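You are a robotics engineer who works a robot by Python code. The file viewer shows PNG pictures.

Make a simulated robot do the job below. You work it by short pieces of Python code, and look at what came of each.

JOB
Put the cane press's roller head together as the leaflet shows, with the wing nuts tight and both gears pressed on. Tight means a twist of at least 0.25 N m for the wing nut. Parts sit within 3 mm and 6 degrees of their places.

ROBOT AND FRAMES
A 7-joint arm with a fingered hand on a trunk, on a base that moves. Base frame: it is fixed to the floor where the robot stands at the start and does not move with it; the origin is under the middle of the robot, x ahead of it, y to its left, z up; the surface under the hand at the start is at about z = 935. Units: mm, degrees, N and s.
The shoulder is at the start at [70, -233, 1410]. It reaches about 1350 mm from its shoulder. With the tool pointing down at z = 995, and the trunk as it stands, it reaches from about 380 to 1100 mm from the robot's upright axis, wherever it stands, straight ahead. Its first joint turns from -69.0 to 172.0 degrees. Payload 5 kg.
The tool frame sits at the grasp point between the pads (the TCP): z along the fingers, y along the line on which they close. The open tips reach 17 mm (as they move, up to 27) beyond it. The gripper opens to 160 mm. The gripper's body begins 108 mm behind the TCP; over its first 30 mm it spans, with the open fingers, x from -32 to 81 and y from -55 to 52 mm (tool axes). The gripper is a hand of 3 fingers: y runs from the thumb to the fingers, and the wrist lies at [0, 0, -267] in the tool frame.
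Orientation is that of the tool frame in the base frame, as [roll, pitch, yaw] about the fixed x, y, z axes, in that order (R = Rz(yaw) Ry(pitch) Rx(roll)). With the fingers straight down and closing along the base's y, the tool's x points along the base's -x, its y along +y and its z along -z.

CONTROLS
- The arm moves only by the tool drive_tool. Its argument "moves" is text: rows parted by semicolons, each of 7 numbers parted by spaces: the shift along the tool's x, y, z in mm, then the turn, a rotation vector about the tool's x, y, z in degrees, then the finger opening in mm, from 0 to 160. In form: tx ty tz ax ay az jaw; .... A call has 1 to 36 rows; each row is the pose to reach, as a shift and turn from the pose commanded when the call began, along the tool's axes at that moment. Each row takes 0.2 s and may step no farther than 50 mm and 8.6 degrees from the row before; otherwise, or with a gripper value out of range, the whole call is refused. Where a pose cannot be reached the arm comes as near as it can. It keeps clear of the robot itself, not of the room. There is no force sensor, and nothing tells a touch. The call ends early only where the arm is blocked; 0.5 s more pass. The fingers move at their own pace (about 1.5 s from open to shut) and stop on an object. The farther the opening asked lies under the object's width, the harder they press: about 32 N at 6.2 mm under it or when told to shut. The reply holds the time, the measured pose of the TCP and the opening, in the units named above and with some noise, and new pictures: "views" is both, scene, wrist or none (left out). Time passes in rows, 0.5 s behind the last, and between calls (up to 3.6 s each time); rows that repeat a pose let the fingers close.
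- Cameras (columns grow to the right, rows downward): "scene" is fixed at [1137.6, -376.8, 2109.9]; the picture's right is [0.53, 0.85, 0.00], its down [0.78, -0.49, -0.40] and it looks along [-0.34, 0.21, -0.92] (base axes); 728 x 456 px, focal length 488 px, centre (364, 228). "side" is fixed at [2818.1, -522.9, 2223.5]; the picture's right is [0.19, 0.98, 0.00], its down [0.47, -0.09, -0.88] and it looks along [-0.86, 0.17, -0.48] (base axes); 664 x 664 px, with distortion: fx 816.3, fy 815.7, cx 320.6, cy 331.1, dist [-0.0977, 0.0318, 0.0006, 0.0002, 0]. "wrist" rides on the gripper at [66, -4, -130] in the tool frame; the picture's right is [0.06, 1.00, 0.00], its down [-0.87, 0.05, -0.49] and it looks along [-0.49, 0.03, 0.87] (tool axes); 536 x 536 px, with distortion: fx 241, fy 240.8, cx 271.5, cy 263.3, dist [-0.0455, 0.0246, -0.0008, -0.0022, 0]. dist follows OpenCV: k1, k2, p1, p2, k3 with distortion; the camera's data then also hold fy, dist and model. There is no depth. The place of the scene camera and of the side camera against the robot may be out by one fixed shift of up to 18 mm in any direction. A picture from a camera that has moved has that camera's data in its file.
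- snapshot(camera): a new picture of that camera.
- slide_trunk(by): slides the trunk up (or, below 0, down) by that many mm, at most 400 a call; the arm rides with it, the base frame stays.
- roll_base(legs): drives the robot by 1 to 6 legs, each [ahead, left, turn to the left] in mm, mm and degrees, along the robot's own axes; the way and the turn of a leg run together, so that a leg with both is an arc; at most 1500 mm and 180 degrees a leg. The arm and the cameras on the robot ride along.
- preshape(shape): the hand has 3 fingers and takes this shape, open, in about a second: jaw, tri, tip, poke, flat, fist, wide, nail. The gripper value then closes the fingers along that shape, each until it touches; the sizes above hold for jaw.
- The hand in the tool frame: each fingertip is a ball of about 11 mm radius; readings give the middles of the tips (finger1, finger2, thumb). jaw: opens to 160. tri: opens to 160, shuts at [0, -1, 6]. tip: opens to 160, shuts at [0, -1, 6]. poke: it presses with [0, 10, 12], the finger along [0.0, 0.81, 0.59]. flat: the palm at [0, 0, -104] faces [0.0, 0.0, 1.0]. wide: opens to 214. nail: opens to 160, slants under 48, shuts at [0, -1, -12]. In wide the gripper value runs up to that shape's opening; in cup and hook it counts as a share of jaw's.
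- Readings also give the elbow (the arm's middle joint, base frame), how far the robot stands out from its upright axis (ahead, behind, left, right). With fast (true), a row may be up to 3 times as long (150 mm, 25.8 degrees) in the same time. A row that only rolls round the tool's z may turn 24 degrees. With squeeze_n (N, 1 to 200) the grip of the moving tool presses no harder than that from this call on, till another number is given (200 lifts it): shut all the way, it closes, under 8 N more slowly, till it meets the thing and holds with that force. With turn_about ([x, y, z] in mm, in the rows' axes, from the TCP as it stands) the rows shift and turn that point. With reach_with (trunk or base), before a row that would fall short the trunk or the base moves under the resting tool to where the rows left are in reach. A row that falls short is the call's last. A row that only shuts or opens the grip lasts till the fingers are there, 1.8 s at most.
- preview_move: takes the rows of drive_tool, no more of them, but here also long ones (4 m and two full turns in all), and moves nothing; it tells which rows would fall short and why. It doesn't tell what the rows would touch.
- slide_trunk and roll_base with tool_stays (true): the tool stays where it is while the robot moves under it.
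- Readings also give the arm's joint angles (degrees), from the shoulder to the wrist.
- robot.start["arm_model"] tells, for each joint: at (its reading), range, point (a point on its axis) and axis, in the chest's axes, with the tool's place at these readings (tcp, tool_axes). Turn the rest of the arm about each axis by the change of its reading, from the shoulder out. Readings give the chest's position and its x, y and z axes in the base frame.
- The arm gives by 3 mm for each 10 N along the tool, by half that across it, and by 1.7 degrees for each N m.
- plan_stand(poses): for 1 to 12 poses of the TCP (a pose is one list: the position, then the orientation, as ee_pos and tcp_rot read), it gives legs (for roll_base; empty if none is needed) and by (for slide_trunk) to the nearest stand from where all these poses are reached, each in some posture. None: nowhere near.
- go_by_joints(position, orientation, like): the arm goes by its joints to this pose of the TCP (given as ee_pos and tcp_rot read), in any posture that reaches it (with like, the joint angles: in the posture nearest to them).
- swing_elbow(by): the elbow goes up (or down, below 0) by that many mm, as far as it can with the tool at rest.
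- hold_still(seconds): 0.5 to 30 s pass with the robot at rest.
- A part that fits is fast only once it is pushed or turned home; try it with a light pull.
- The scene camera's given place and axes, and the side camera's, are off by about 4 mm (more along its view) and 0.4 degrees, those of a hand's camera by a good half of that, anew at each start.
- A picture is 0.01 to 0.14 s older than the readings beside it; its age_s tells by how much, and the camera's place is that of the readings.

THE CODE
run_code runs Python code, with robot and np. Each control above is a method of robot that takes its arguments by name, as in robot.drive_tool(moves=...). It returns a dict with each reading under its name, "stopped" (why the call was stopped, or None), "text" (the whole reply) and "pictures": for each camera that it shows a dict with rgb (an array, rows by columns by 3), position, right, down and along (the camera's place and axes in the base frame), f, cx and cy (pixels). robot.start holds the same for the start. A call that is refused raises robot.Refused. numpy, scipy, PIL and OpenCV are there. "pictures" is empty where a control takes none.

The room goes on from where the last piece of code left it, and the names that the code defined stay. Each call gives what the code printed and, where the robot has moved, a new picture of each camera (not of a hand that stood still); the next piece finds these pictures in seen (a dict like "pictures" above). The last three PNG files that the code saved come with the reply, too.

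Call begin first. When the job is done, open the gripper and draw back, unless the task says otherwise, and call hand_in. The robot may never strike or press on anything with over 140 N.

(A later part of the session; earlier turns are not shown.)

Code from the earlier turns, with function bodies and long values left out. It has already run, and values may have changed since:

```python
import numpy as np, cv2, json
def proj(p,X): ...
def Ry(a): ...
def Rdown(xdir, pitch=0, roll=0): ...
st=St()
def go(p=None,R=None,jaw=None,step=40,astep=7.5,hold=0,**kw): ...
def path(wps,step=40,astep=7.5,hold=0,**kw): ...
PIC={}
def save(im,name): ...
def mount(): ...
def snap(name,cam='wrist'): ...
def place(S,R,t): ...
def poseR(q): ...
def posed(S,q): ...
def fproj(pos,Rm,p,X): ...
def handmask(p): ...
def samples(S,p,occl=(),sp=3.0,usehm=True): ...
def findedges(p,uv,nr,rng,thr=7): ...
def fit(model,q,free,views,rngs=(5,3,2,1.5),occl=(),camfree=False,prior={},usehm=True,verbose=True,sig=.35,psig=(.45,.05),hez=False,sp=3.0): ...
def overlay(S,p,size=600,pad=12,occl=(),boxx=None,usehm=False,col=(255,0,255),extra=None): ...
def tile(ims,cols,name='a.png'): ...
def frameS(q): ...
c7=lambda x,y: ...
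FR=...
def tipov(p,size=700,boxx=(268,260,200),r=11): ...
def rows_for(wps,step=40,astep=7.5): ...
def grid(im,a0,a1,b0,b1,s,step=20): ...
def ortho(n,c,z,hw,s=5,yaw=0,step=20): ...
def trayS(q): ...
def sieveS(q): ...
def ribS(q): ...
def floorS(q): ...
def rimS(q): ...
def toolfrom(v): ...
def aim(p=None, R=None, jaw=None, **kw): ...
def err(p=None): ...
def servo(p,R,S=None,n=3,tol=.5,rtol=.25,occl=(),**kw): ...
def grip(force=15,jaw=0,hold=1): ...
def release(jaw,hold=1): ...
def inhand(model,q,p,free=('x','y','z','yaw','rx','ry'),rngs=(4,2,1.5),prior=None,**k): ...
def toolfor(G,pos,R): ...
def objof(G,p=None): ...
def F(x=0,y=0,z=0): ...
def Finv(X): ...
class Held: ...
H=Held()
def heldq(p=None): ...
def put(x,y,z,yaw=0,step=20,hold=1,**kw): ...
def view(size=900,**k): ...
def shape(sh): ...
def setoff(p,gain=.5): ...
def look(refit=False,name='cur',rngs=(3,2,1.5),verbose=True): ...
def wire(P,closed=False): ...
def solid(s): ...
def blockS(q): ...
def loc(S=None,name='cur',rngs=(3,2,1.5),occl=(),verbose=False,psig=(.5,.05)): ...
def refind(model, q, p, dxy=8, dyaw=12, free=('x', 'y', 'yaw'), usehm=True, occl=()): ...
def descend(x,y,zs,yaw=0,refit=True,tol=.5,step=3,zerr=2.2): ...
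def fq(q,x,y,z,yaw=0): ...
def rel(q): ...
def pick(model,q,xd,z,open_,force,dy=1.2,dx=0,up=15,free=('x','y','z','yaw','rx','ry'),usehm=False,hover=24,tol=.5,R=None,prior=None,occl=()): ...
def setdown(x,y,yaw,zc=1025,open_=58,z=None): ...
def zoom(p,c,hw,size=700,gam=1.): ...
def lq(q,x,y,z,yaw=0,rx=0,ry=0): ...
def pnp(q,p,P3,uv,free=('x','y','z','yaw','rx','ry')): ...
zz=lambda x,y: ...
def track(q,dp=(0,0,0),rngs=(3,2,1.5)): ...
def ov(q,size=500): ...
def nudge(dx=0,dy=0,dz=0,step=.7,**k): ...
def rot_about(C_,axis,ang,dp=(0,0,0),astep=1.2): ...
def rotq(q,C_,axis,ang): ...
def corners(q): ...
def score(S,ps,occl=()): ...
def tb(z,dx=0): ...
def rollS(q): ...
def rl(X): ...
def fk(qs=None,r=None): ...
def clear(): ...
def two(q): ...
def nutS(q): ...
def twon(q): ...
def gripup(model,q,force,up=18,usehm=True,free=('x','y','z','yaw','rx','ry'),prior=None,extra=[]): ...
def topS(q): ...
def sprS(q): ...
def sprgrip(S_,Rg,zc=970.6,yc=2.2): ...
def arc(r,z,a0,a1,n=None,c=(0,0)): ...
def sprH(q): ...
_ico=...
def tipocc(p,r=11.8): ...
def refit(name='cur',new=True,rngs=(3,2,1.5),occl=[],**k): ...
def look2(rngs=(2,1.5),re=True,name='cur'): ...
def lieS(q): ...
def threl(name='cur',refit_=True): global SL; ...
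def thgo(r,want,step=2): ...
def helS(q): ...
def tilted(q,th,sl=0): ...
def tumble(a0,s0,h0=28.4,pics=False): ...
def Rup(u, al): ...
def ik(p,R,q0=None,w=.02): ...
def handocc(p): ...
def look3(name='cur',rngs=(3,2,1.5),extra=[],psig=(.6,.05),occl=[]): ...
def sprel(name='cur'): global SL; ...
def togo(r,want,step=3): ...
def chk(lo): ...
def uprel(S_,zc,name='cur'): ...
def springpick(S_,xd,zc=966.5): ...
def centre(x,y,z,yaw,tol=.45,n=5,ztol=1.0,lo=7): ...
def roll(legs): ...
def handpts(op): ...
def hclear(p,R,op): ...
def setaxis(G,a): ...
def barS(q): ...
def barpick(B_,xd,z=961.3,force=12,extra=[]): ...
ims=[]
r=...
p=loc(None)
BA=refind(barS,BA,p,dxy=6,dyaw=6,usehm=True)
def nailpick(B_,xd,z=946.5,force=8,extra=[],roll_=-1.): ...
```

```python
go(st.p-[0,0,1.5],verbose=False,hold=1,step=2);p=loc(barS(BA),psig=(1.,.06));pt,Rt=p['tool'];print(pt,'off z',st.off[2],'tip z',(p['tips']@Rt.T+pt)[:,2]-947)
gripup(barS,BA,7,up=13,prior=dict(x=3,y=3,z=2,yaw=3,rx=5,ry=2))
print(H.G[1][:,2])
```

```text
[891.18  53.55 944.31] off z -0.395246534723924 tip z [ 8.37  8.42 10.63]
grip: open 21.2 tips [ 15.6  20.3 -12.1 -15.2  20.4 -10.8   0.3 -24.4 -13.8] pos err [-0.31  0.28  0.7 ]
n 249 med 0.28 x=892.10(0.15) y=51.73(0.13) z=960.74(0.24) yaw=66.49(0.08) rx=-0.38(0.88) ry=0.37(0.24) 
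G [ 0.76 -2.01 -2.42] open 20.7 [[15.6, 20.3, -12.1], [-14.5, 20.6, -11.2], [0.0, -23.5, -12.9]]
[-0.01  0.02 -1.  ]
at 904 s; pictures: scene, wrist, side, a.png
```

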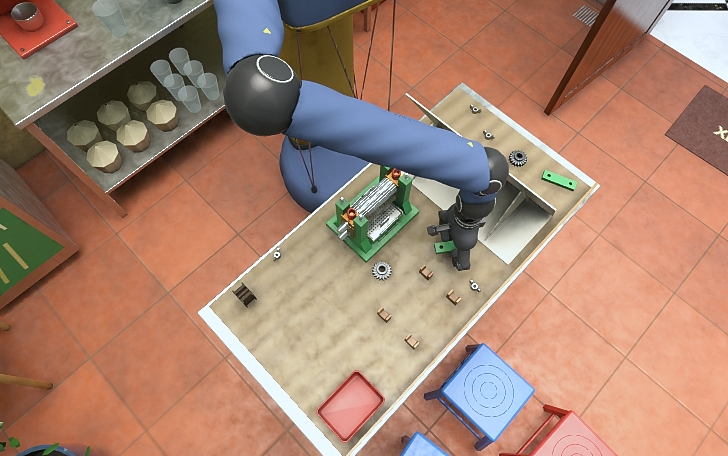

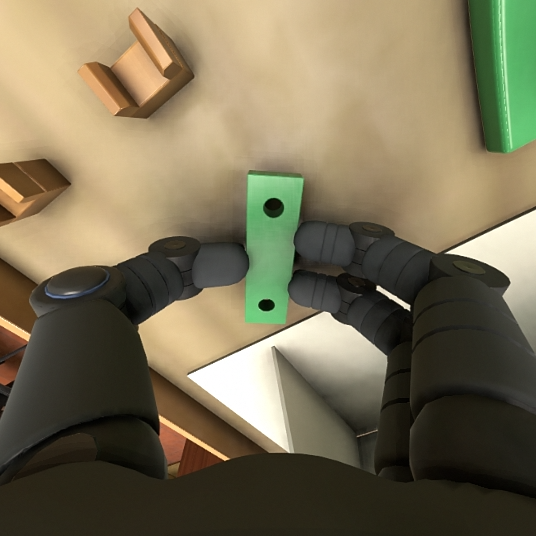

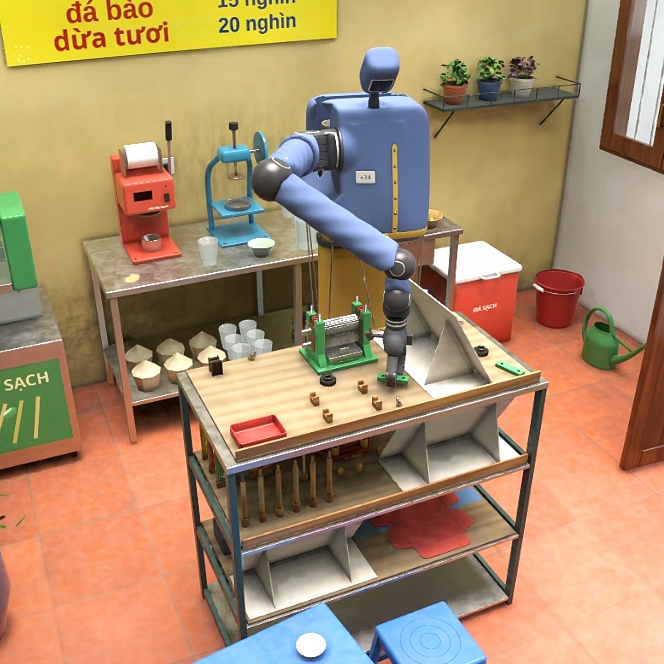

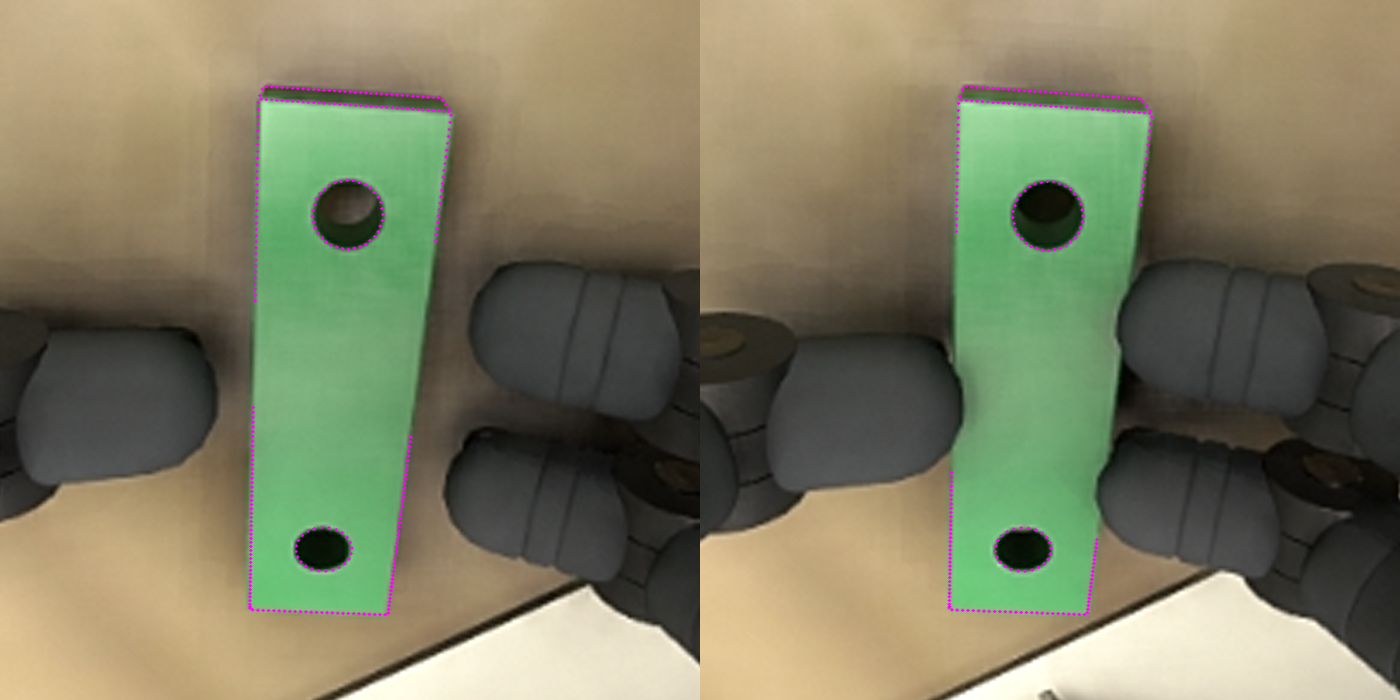

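```python
H.prior=dict(x=2,y=2,z=1.5,yaw=3,rx=3,ry=2);H.usehm=True
def tipocc(p,r=11.8):
    pt,Rt=p['tool'];S=[]
    for t in p['tips']:
        t2=t+([0,np.sign(t[1])*22,-23] if t[2]>-4 else [0,np.sign(t[1])*30,-6]);S.append(dict(V=np.vstack([t+r*_ico,t2+(r+1)*_ico])@Rt.T+pt,E=[],smooth=False,n=0,occ=True))
    return S
refit(verbose=False)
for i in range(4):
    P0=st.p.copy();path([(P0+[0,0,5],),(P0+[-15,-10,5],),(P0+[0,0,0],)],step=20,verbose=False,hold=8);chk(17);refit(verbose=False)
save(overlay(barS(heldq()),'cur',900,pad=15,occl=tipocc(PIC['cur'])),'a.png')
```

```text
G [ 0.75 -2.02 -2.38] axis [-0.01  0.02 -1.  ] open 20.7 [[15.6, 20.3, -12.1], [-14.5, 20.6, -11.2], [0.0, -23.5, -12.9]]
Traceback (most recent call last):
  File "code163", line 10, in <module>
    P0=st.p.copy();path([(P0+[0,0,5],),(P0+[-15,-10,5],),(P0+[0,0,0],)],step=20,verbose=False,hold=8);chk(17);refit(verbose=False)
                                                                                                      ~~~^^^^
  File "code144", line 3, in chk
    if st.last['opening']<lo: raise Exception('grip lost: opening %.1f'%st.last['opening'])
                              ^^^^^^^^^^^^^^^^^^^^^^^^^^^^^^^^^^^^^^^^^^^^^^^^^^^^^^^^^^^^^
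Exception: grip lost: opening 5.8
at 906 s; pictures: scene, wrist, side
```

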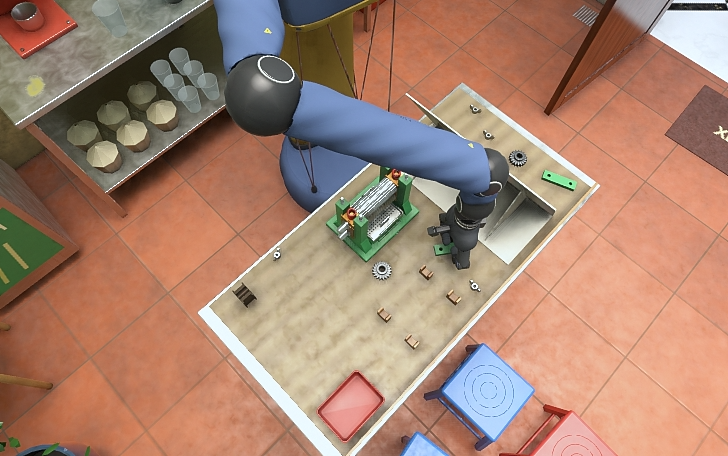

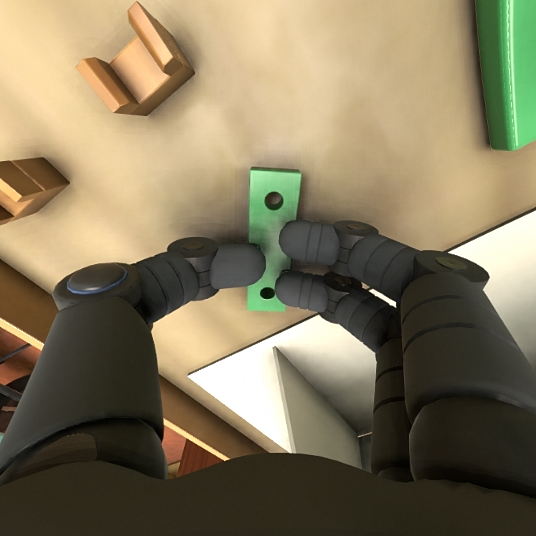

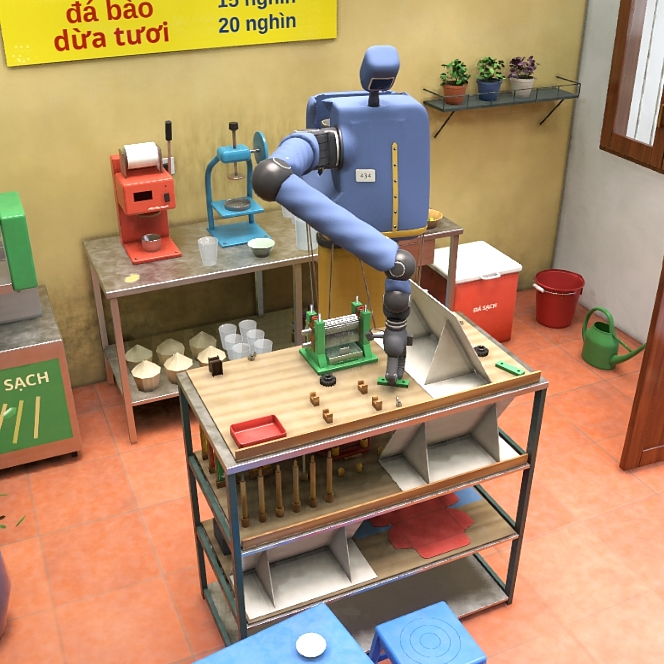

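```python
H.model=None
go(st.p+[0,0,10],jaw=37,step=5,verbose=False,hold=3,squeeze_n=200)
p=loc(None);BA=refind(barS,BA,p,dxy=6,dyaw=6,usehm=True)
xd=180+BA['yaw'];Rg=Rdown(xd,0,-4);MAP=barS(BA);pg=np.array([BA['x'],BA['y'],947])+Rdown(xd)[:,1]*1.0
for dz in (14,6,2):
    aim(pg+[0,0,dz],Rg,verbose=False,hold=1,step=5);p=loc(MAP,psig=(1.5,.06));pt,Rt=p['tool'];print(err(),'off z',st.off[2])
for i in range(7):
    go(st.p-[0,0,1.2],verbose=False,hold=1,step=2);p=loc(MAP,psig=(1.5,.06));pt,Rt=p['tool'];print('cmd %.1f read %.1f vis %.1f'%(st.p[2],st.last['ee_pos'][2],pt[2]),'tip below top',958-(p['tips']@Rt.T+pt)[:,2],p['tips'][:,2])
    if st.off[2]>3: break
save(overlay(barS(BA),'cur',900,pad=15,usehm=True),'a.png')
```

```text
n 232 med 0.23 x=892.25(0.04) y=52.47(0.05) yaw=66.55(0.08) 
[-0.93 -0.1  -0.34 -0.07 -0.33 -0.09] off z -1.4701380609021726
[ 0.07 -0.11  0.33  0.22  0.23 -0.08] off z -1.1443059293243323
[ 0.22 -1.08  0.99  0.27  0.2  -0.14] off z -0.15879779268141192
cmd 948.9 read 947.3 vis 947.6 tip below top [-3.44 -4.27 -0.31] [-11.8 -12.5 -13. ]
cmd 947.7 read 946.5 vis 946.2 tip below top [-2.12 -2.91  1.08] [-11.8 -12.5 -13. ]
cmd 946.5 read 945.0 vis 945.7 tip below top [-1.6  -2.41  1.55] [-11.8 -12.5 -13. ]
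cmd 945.3 read 944.1 vis 944.9 tip below top [-0.72 -1.54  2.35] [-11.8 -12.5 -13. ]
cmd 944.1 read 944.4 vis 944.4 tip below top [-0.23 -1.03  1.3 ] [-11.8 -12.5 -14.5]
cmd 942.9 read 944.2 vis 944.0 tip below top [ 0.2  -0.6   2.66] [-11.8 -12.5 -13.6]
cmd 941.7 read 944.6 vis 944.4 tip below top [-0.09 -0.95  2.11] [-11.8 -12.5 -13.5]
at 914 s; pictures: scene, wrist, side, a.png
```

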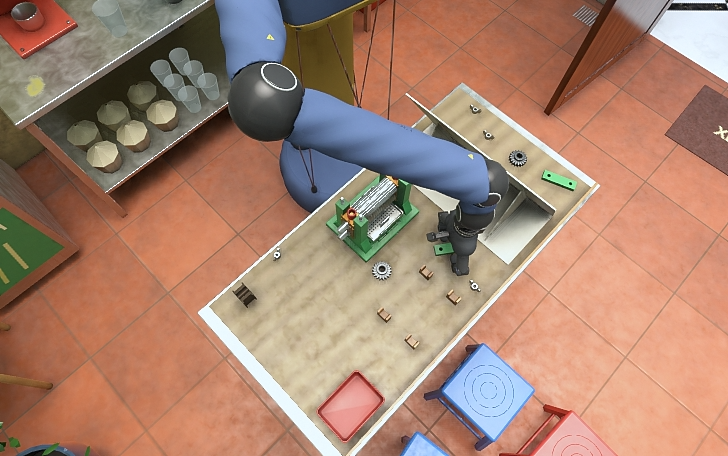

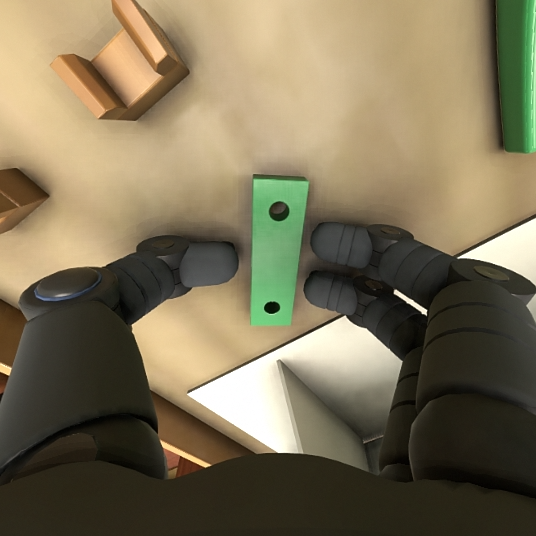

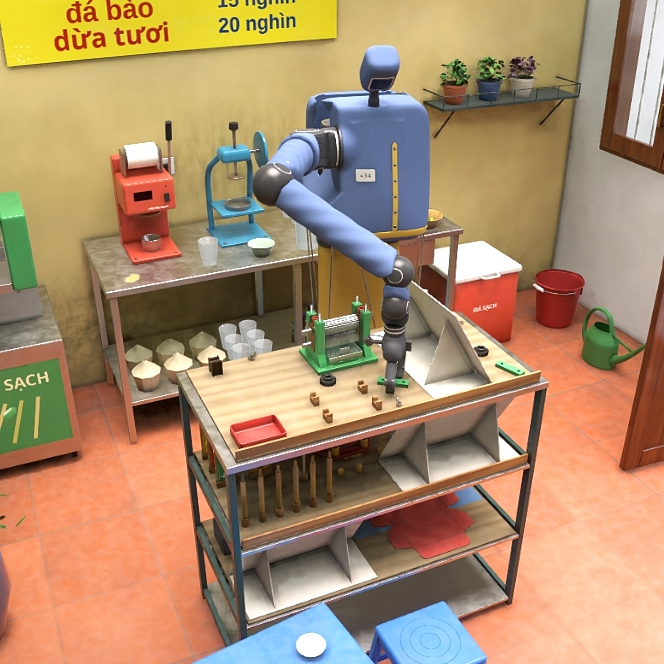

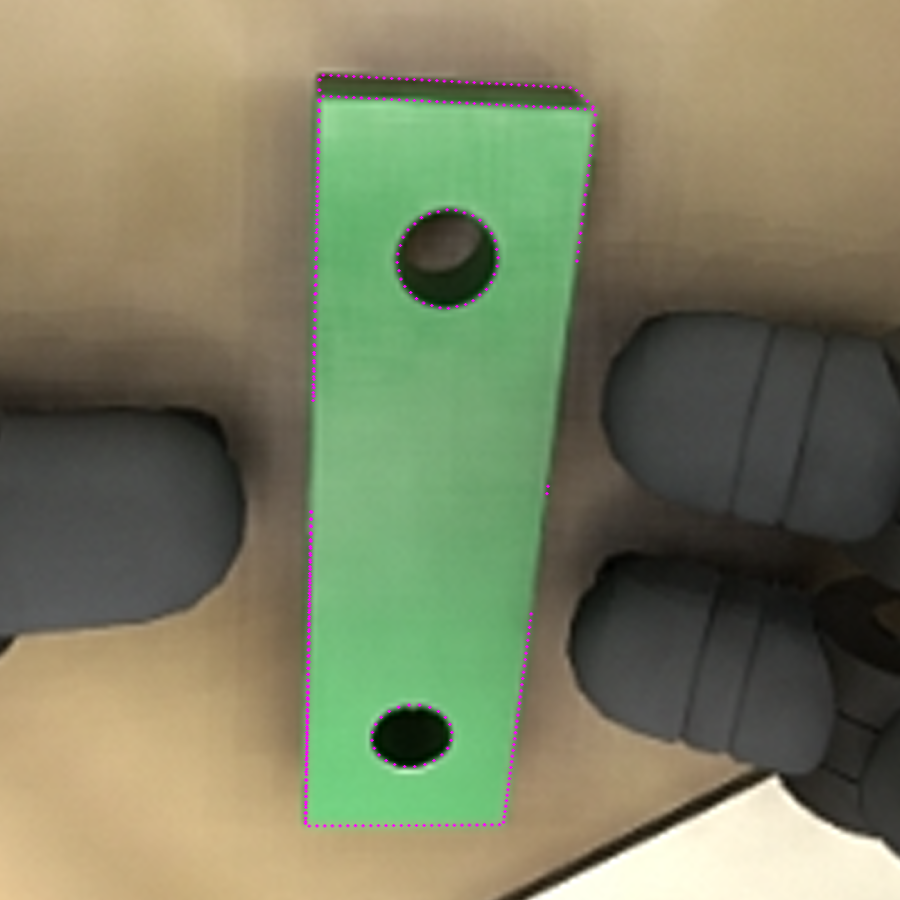

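```python
go(st.p+[0,0,8],verbose=False,hold=1,step=3)
Rg=Rdown(xd,0,-1.8)
aim(pg+[0,0,3],Rg,verbose=False,hold=1,step=3);loc(MAP,psig=(1.5,.06));print(err(),st.off)
st.off[2]=-.8
aim(pg+[0,0,-1],Rg,verbose=False,hold=1,step=2);go(st.p-[0,0,4.2],verbose=False,hold=1,step=1.5)
p=loc(MAP,psig=(1.5,.06));pt,Rt=p['tool'];print('cmd %.1f vis %.1f'%(st.p[2],pt[2]),'tip below top',958-(p['tips']@Rt.T+pt)[:,2])
grip(14)
p=loc(None);H.model=barS;H.dims=dict(BA);H.free=('x','y','z','yaw','rx','ry');H.usehm=True
_,H.G=inhand(barS,BA,p,H.free,prior=H.prior,verbose=False);print(H.G[0])
go(st.p+[0,0,8],step=1.5,verbose=False);chk(15);refit(verbose=False)
for i in range(4):
    st.last=robot.hold_still(seconds=1.5);chk(15);refit(verbose=False)
save(overlay(barS(heldq()),'cur',900,pad=15,occl=tipocc(PIC['cur'])),'a.png')
```

```text
[-0.9   1.55 -2.61 -0.1   0.21 -0.13] [-1.78  0.65  0.08]
cmd 942.6 vis 943.0 tip below top [2.28 1.64 2.09]
grip: open 21.9 tips [ 15.1  19.6 -11.9 -15.6  20.4 -11.8  -0.4 -24.3 -13.9] pos err [-0.31 -1.02 -0.1 ]
[-1.   -1.62 -5.93]
G [-1.31 -1.67 -4.99] axis [-0.    0.02 -1.  ] open 21.6 [[15.1, 19.6, -11.9], [-15.6, 20.4, -11.8], [-0.4, -24.3, -13.9]]
G [-1.32 -1.63 -4.98] axis [-0.    0.02 -1.  ] open 21.6 [[15.1, 19.6, -11.9], [-15.6, 20.4, -11.8], [-0.4, -24.3, -13.9]]
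G [-1.32 -1.61 -4.97] axis [-0.    0.02 -1.  ] open 21.6 [[15.1, 19.6, -11.9], [-15.6, 20.4, -11.8], [-0.4, -24.3, -13.9]]
G [-1.33 -1.64 -4.97] axis [-0.    0.02 -1.  ] open 21.6 [[15.1, 19.6, -11.9], [-15.6, 20.4, -11.8], [-0.4, -24.3, -13.9]]
G [-1.34 -1.63 -4.94] axis [-0.    0.02 -1.  ] open 21.6 [[15.1, 19.6, -11.9], [-15.6, 20.4, -11.8], [-0.4, -24.3, -13.9]]
at 926 s; pictures: scene, wrist, side, a.png
```

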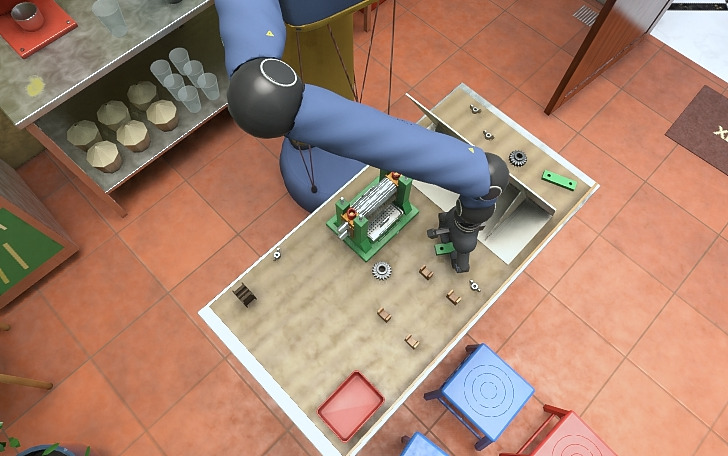

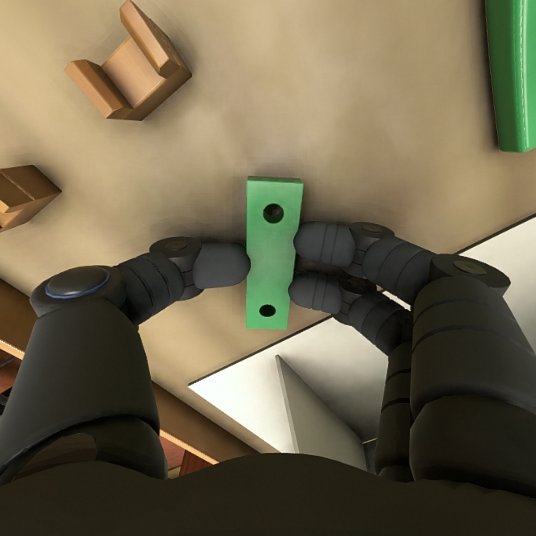

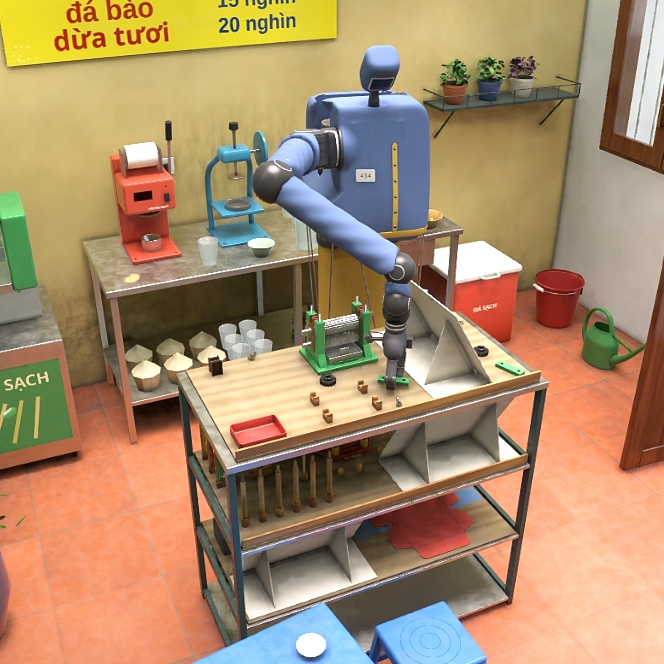

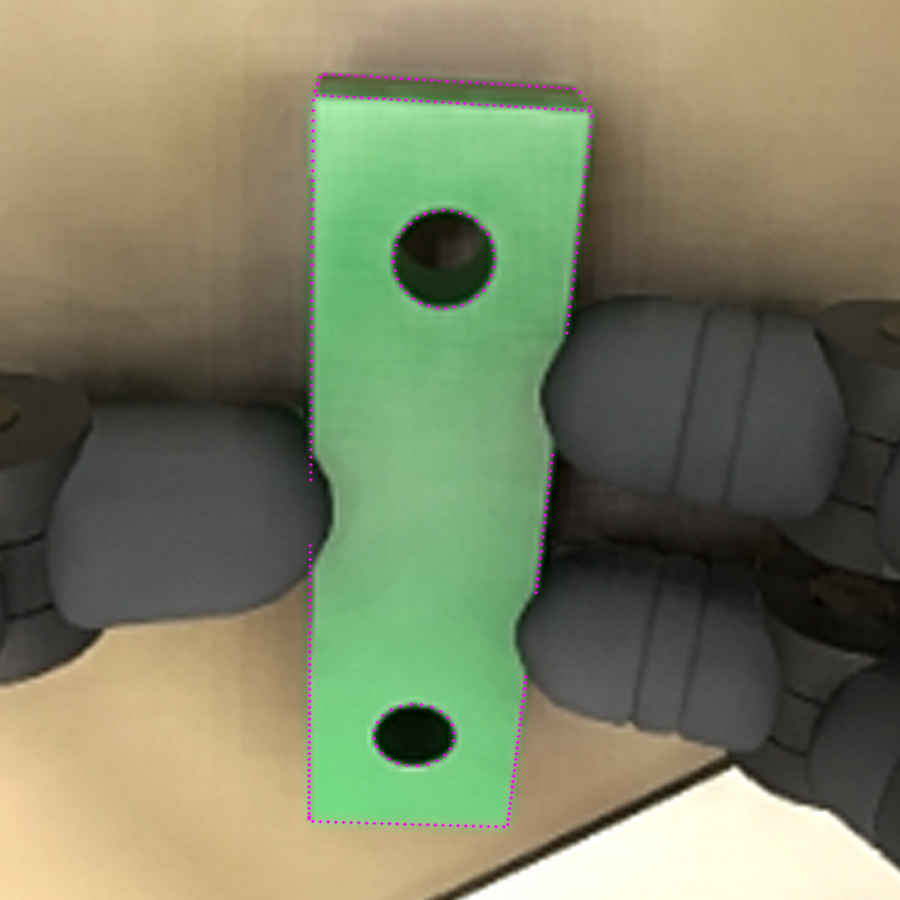

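```python
for i in range(3):
    P0=st.p.copy();path([(P0+[0,0,5],),(P0+[-15,-10,5],),(P0+[0,0,0],)],step=20,verbose=False,hold=3);chk(17);refit(verbose=False)
```

```text
G [-1.3  -1.65 -4.99] axis [-0.    0.02 -1.  ] open 21.6 [[15.1, 19.6, -11.9], [-15.6, 20.4, -11.8], [-0.4, -24.3, -13.9]]
G [-1.29 -1.64 -4.99] axis [-0.    0.02 -1.  ] open 21.5 [[15.1, 19.6, -11.9], [-15.6, 20.4, -11.8], [-0.4, -24.3, -13.9]]
G [-1.29 -1.63 -4.98] axis [-0.    0.02 -1.  ] open 21.5 [[15.1, 19.6, -11.9], [-15.6, 20.4, -11.8], [-0.4, -24.3, -13.9]]
at 931 s; pictures: scene, wrist, side
```

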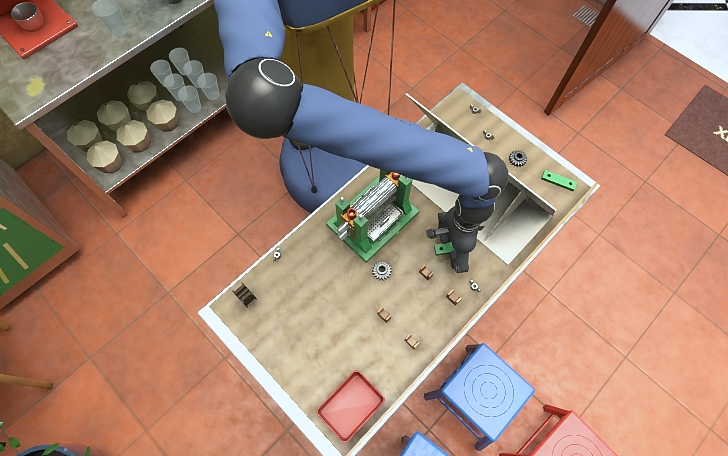

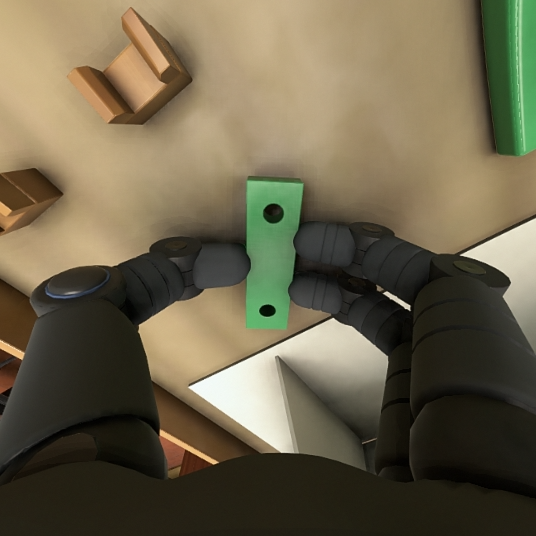

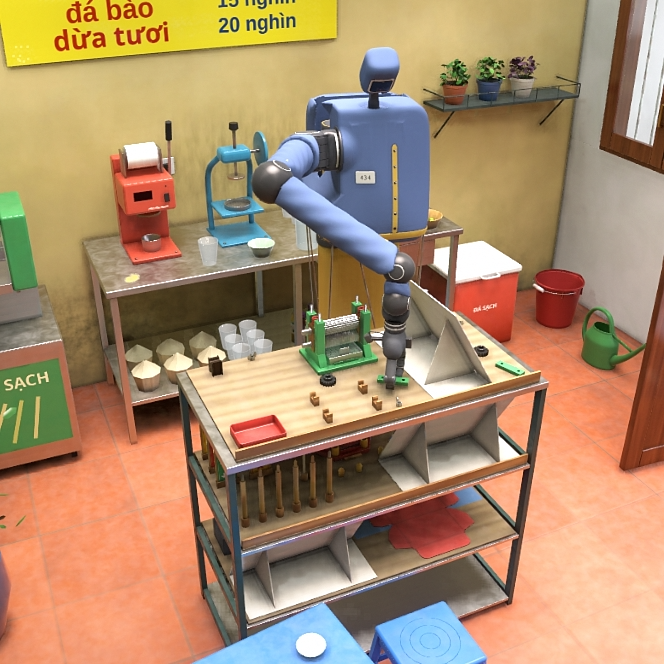

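```python
go([885,20,1030],step=15,verbose=False);chk(17)
go([870,-30,1165],step=20,verbose=False);chk(17)
put(0,-75.15,200,0,step=20,astep=5);chk(17);look2((3,2,1.5))
put(0,-75.15,182,0,step=8);chk(17);look2()
put(0,-75.15,174,0,step=4);chk(17);look2()
save(view(900,boxx=(272,240,110)),'a.png')
```

```text
part [  0.05 -74.25 200.51] yaw 0.2 tilt [ 0.49 -0.49] | G [-1.05 -1.63 -5.47] off [-1.08  0.1  -0.87] open 21.2 tipz [207.25 207.33 208.51]
 part [ -0.51 -75.74 181.45] yaw 0.1 tilt [-0.12  0.1 ] | G [-1.1  -1.65 -5.3 ] off [-1.64 -0.47 -1.24] open 21.2 tipz [188.05 188.38 189.8 ]
 part [ -0.13 -75.57 173.92] yaw 0.1 tilt [0.02 0.28] | G [-1.08 -1.65 -5.38] off [-1.75 -0.9  -1.4 ] open 21.2 tipz [180.45 180.76 182.19]
at 939 s; pictures: scene, wrist, side, a.png
```

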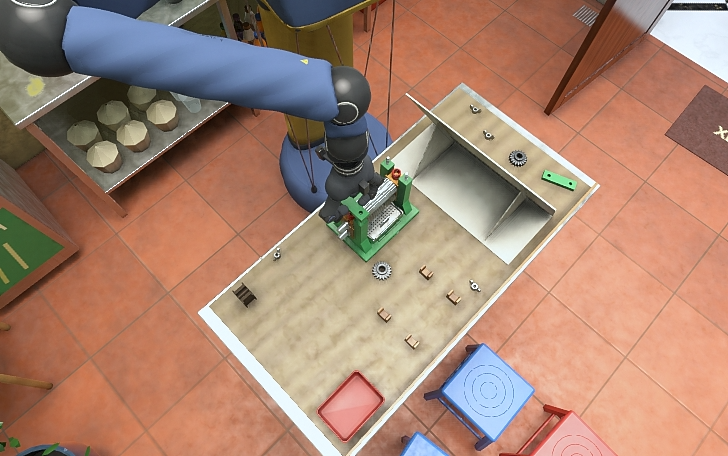

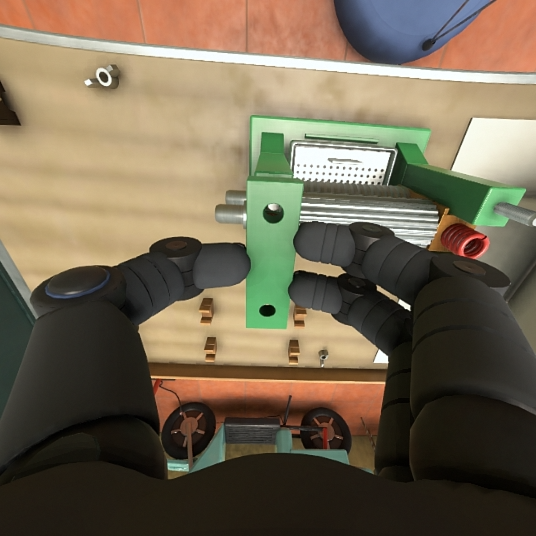

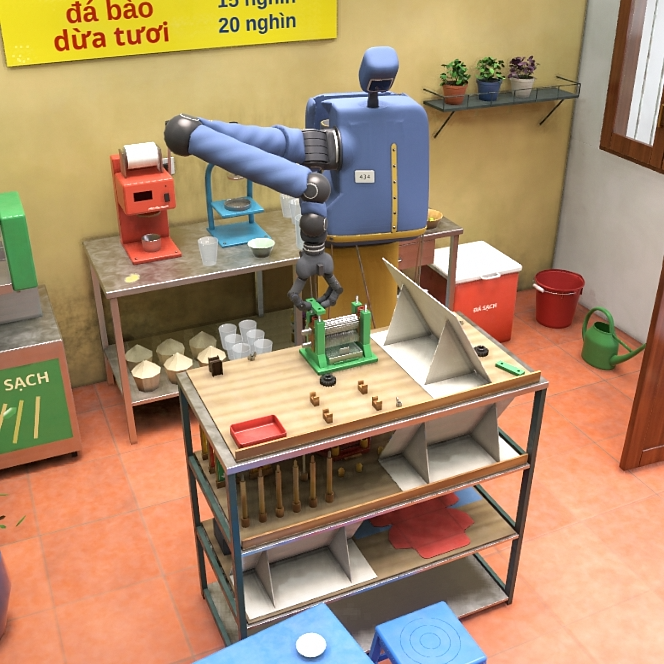

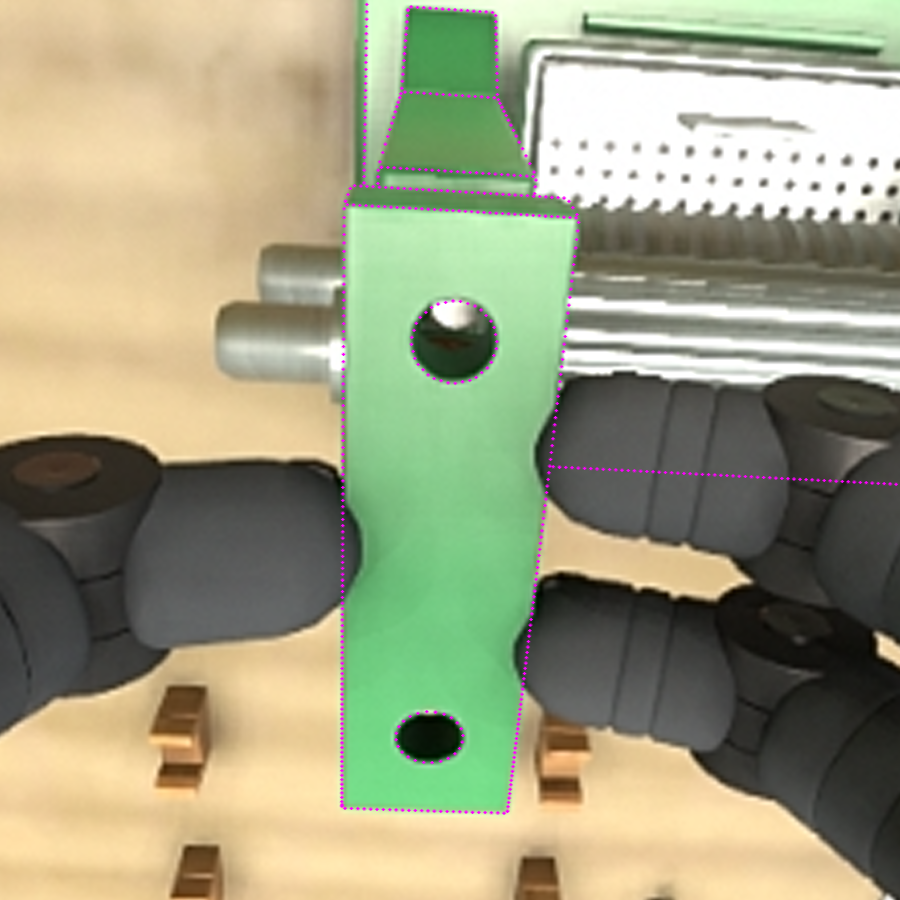

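```python
def descend2(x,y,zs,yaw=0,tol=.5,step=2,zerr=2.2,lo=15,re=False):
    for z in zs:
        put(x,y,z,yaw,step=step);chk(lo);look2(re=re)
        if H.loc[2]-z>zerr or np.abs(H.tilt).max()>3: print('held up?');return False
        if max(abs(H.loc[0]-x),abs(H.loc[1]-y))>tol: put(x,y,z,yaw,step=step);look2(re=re)
    return True
ok=descend2(0,-75.15,[172.3,169,166,162,156]);print(ok)
a=view(800,boxx=(272,250,100));look2()
tile([a,view(800,boxx=(272,250,100))],2)
```

```text
part [  0.54 -75.02 172.14] yaw 0.1 tilt [0.07 0.26] | G [-1.08 -1.65 -5.38] off [-1.22 -0.79 -1.56] open 21.2 tipz [178.7  178.98 180.41]
 part [ -0.38 -74.93 172.29] yaw 0.0 tilt [-0.03  0.3 ] | G [-1.08 -1.65 -5.38] off [-1.6  -0.6  -1.59] open 21.2 tipz [178.8  179.13 180.57]
 part [  0.03 -75.39 169.76] yaw 0.1 tilt [-0.23 -0.12] | G [-1.08 -1.65 -5.38] off [-1.55 -0.84 -0.83] open 21.2 tipz [176.37 176.81 177.87]
 part [ -0.44 -74.97 165.34] yaw 0.1 tilt [-0.27 -0.17] | G [-1.08 -1.65 -5.38] off [-1.97 -0.64 -1.49] open 21.2 tipz [171.96 172.43 173.43]
 part [ -0.14 -75.25 161.9 ] yaw -0.4 tilt [0.13 0.13] | G [-1.08 -1.65 -5.38] off [-2.12 -0.74 -1.59] open 21.2 tipz [168.52 168.77 170.11]
 part [ -0.3  -75.14 156.51] yaw 0.1 tilt [0.09 0.06] | G [-1.08 -1.65 -5.38] off [-2.43 -0.74 -1.08] open 21.2 tipz [163.14 163.41 164.69]
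True
 part [  0.34 -75.13 155.41] yaw -0.0 tilt [-0.88  0.44] | G [-1.71 -1.66 -4.27] off [-2.42 -0.73 -1.07] open 21.2 tipz [163.14 163.41 164.7 ]
at 944 s; pictures: scene, wrist, side, a.png
```

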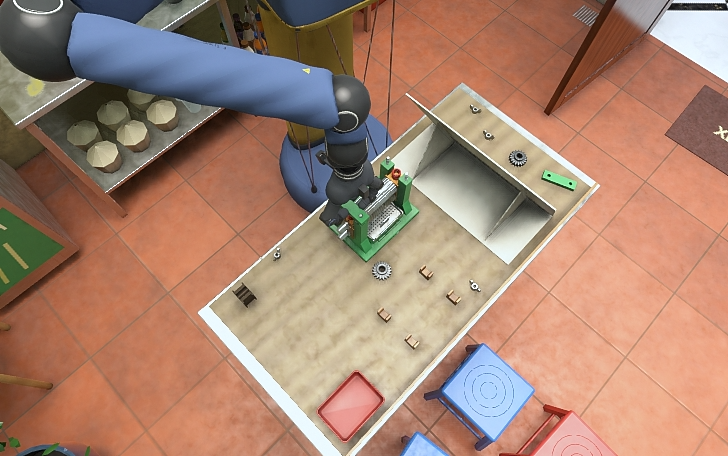

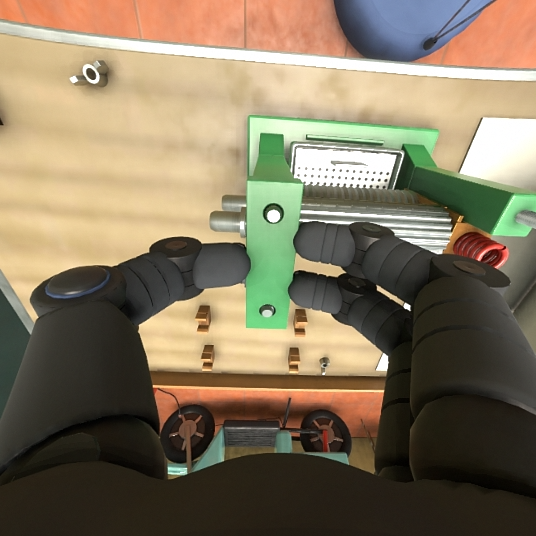

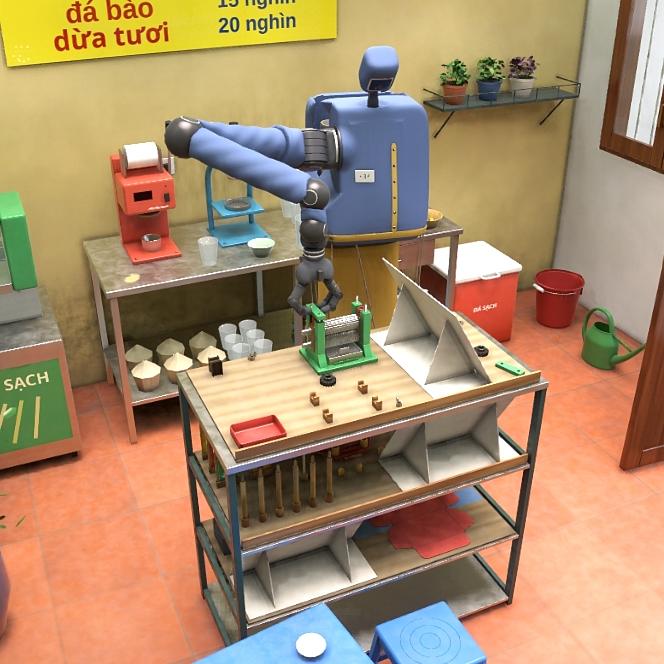

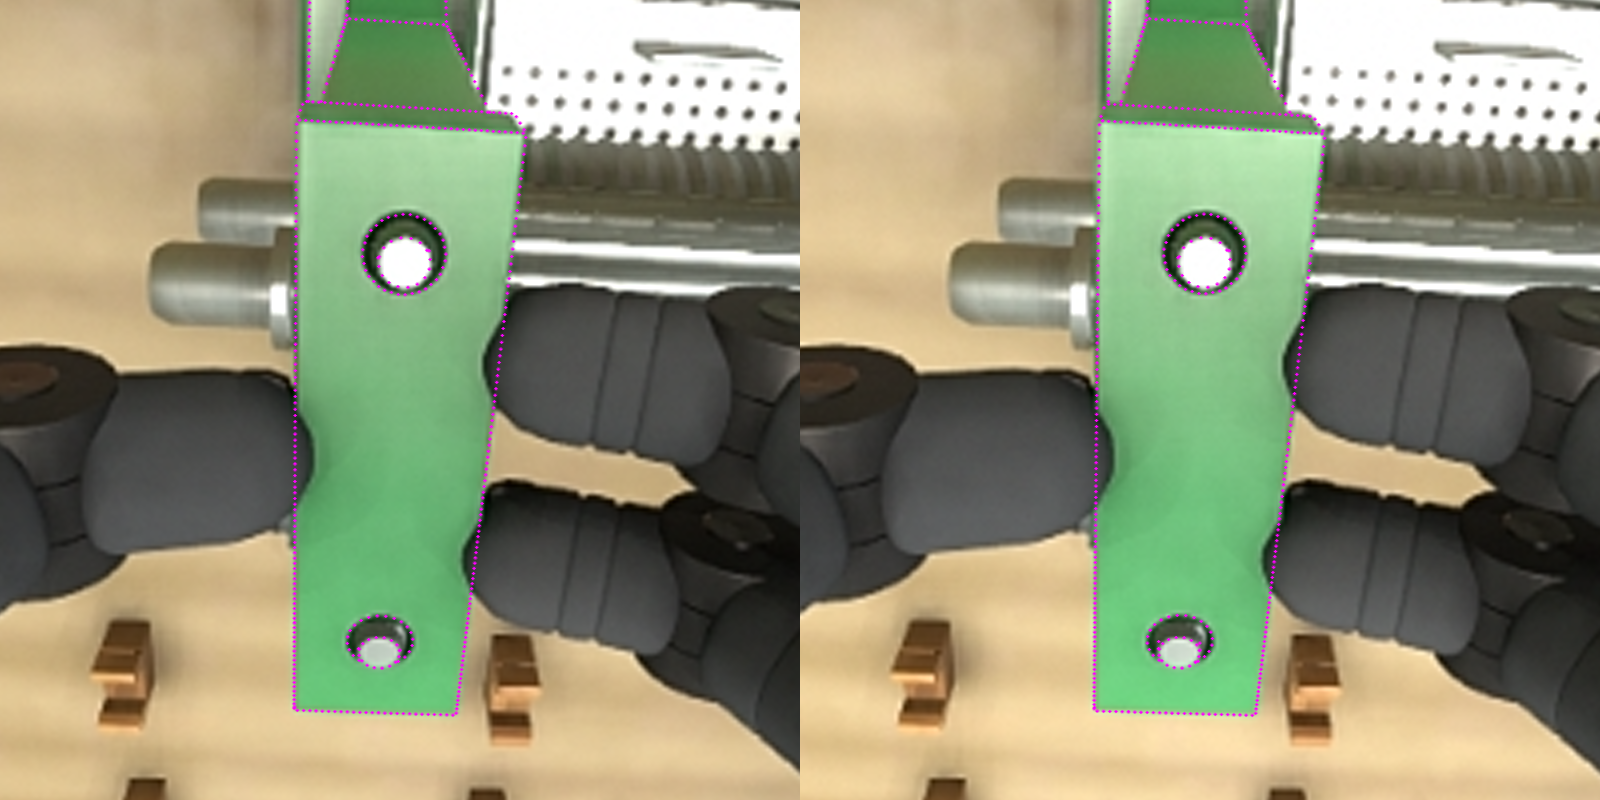

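```python
H.G=(np.array([-1.2,-1.65,-5.1]),H.G[1]@Ry(.8))
ok=descend2(0,-75.15,[151,147.5,145.5],tol=.7);print(ok)
release(34,hold=2);qb=dict(H.dims);H.model=None
go(st.p+[0,0,35],step=8,verbose=False,hold=1);pA=look()
go(F(0,-20,205),step=15,verbose=False,hold=1);pB=look()
q=lq(qb,0,-75.15,144)
q=fit(barS,q,['x','y','z','yaw','rx','ry'],[pA,pB],rngs=(3,2,1.5),sp=1.5,prior=dict(x=2,y=2,z=3,yaw=2,rx=3,ry=3));print(rel(q))
tile([overlay(barS(q)+frameS(FR),v,800,boxx=(*proj(v,[F(0,-75,155)])[0],90),usehm=True) for v in (pA,pB)],2);BP2=q
```

```text
part [ -0.41 -75.34 150.38] yaw -0.1 tilt [ 0.   -0.34] | G [-1.2  -1.65 -5.1 ] off [-2.83 -0.9  -1.69] open 21.2 tipz [157.6  157.83 158.53]
 part [  0.84 -75.14 147.75] yaw -0.1 tilt [ 0.02 -0.32] | G [-1.2  -1.65 -5.1 ] off [-1.98 -0.85 -1.43] open 21.2 tipz [154.97 155.2  155.91]
 part [ -0.23 -74.24 147.61] yaw -0.0 tilt [0.02 0.2 ] | G [-1.2  -1.65 -5.1 ] off [-2.21  0.04 -1.32] open 21.2 tipz [154.64 154.86 155.98]
 part [  0.24 -75.85 145.58] yaw -0.0 tilt [0.07 0.23] | G [-1.2  -1.65 -5.1 ] off [-1.98 -0.68 -1.24] open 21.2 tipz [152.61 152.81 153.97]
 part [ -0.02 -75.01 145.39] yaw -0.0 tilt [-0.05 -0.07] | G [-1.2  -1.65 -5.1 ] off [-2.   -0.54 -1.35] open 21.2 tipz [152.5  152.76 153.66]
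True
release: open 33.3
 tool in frame [ -0.69 -73.29 175.52] vis-read [-0.76 -0.31 -0.72] off [-1.52 -0.58 -1.14]
 tool in frame [ -2.09 -20.89 203.03] vis-read [-0.46 -0.5  -0.18] off [-2.09 -0.89 -1.97]
n 482 med 0.31 x=730.24(0.08) y=-145.85(0.10) z=1105.52(0.17) yaw=12.92(0.08) rx=0.20(0.58) ry=0.51(0.20) 
(array([  0.16, -74.43, 144.56]), 0.28, 0.2, 0.51)
at 952 s; pictures: scene, wrist, side, a.png
```

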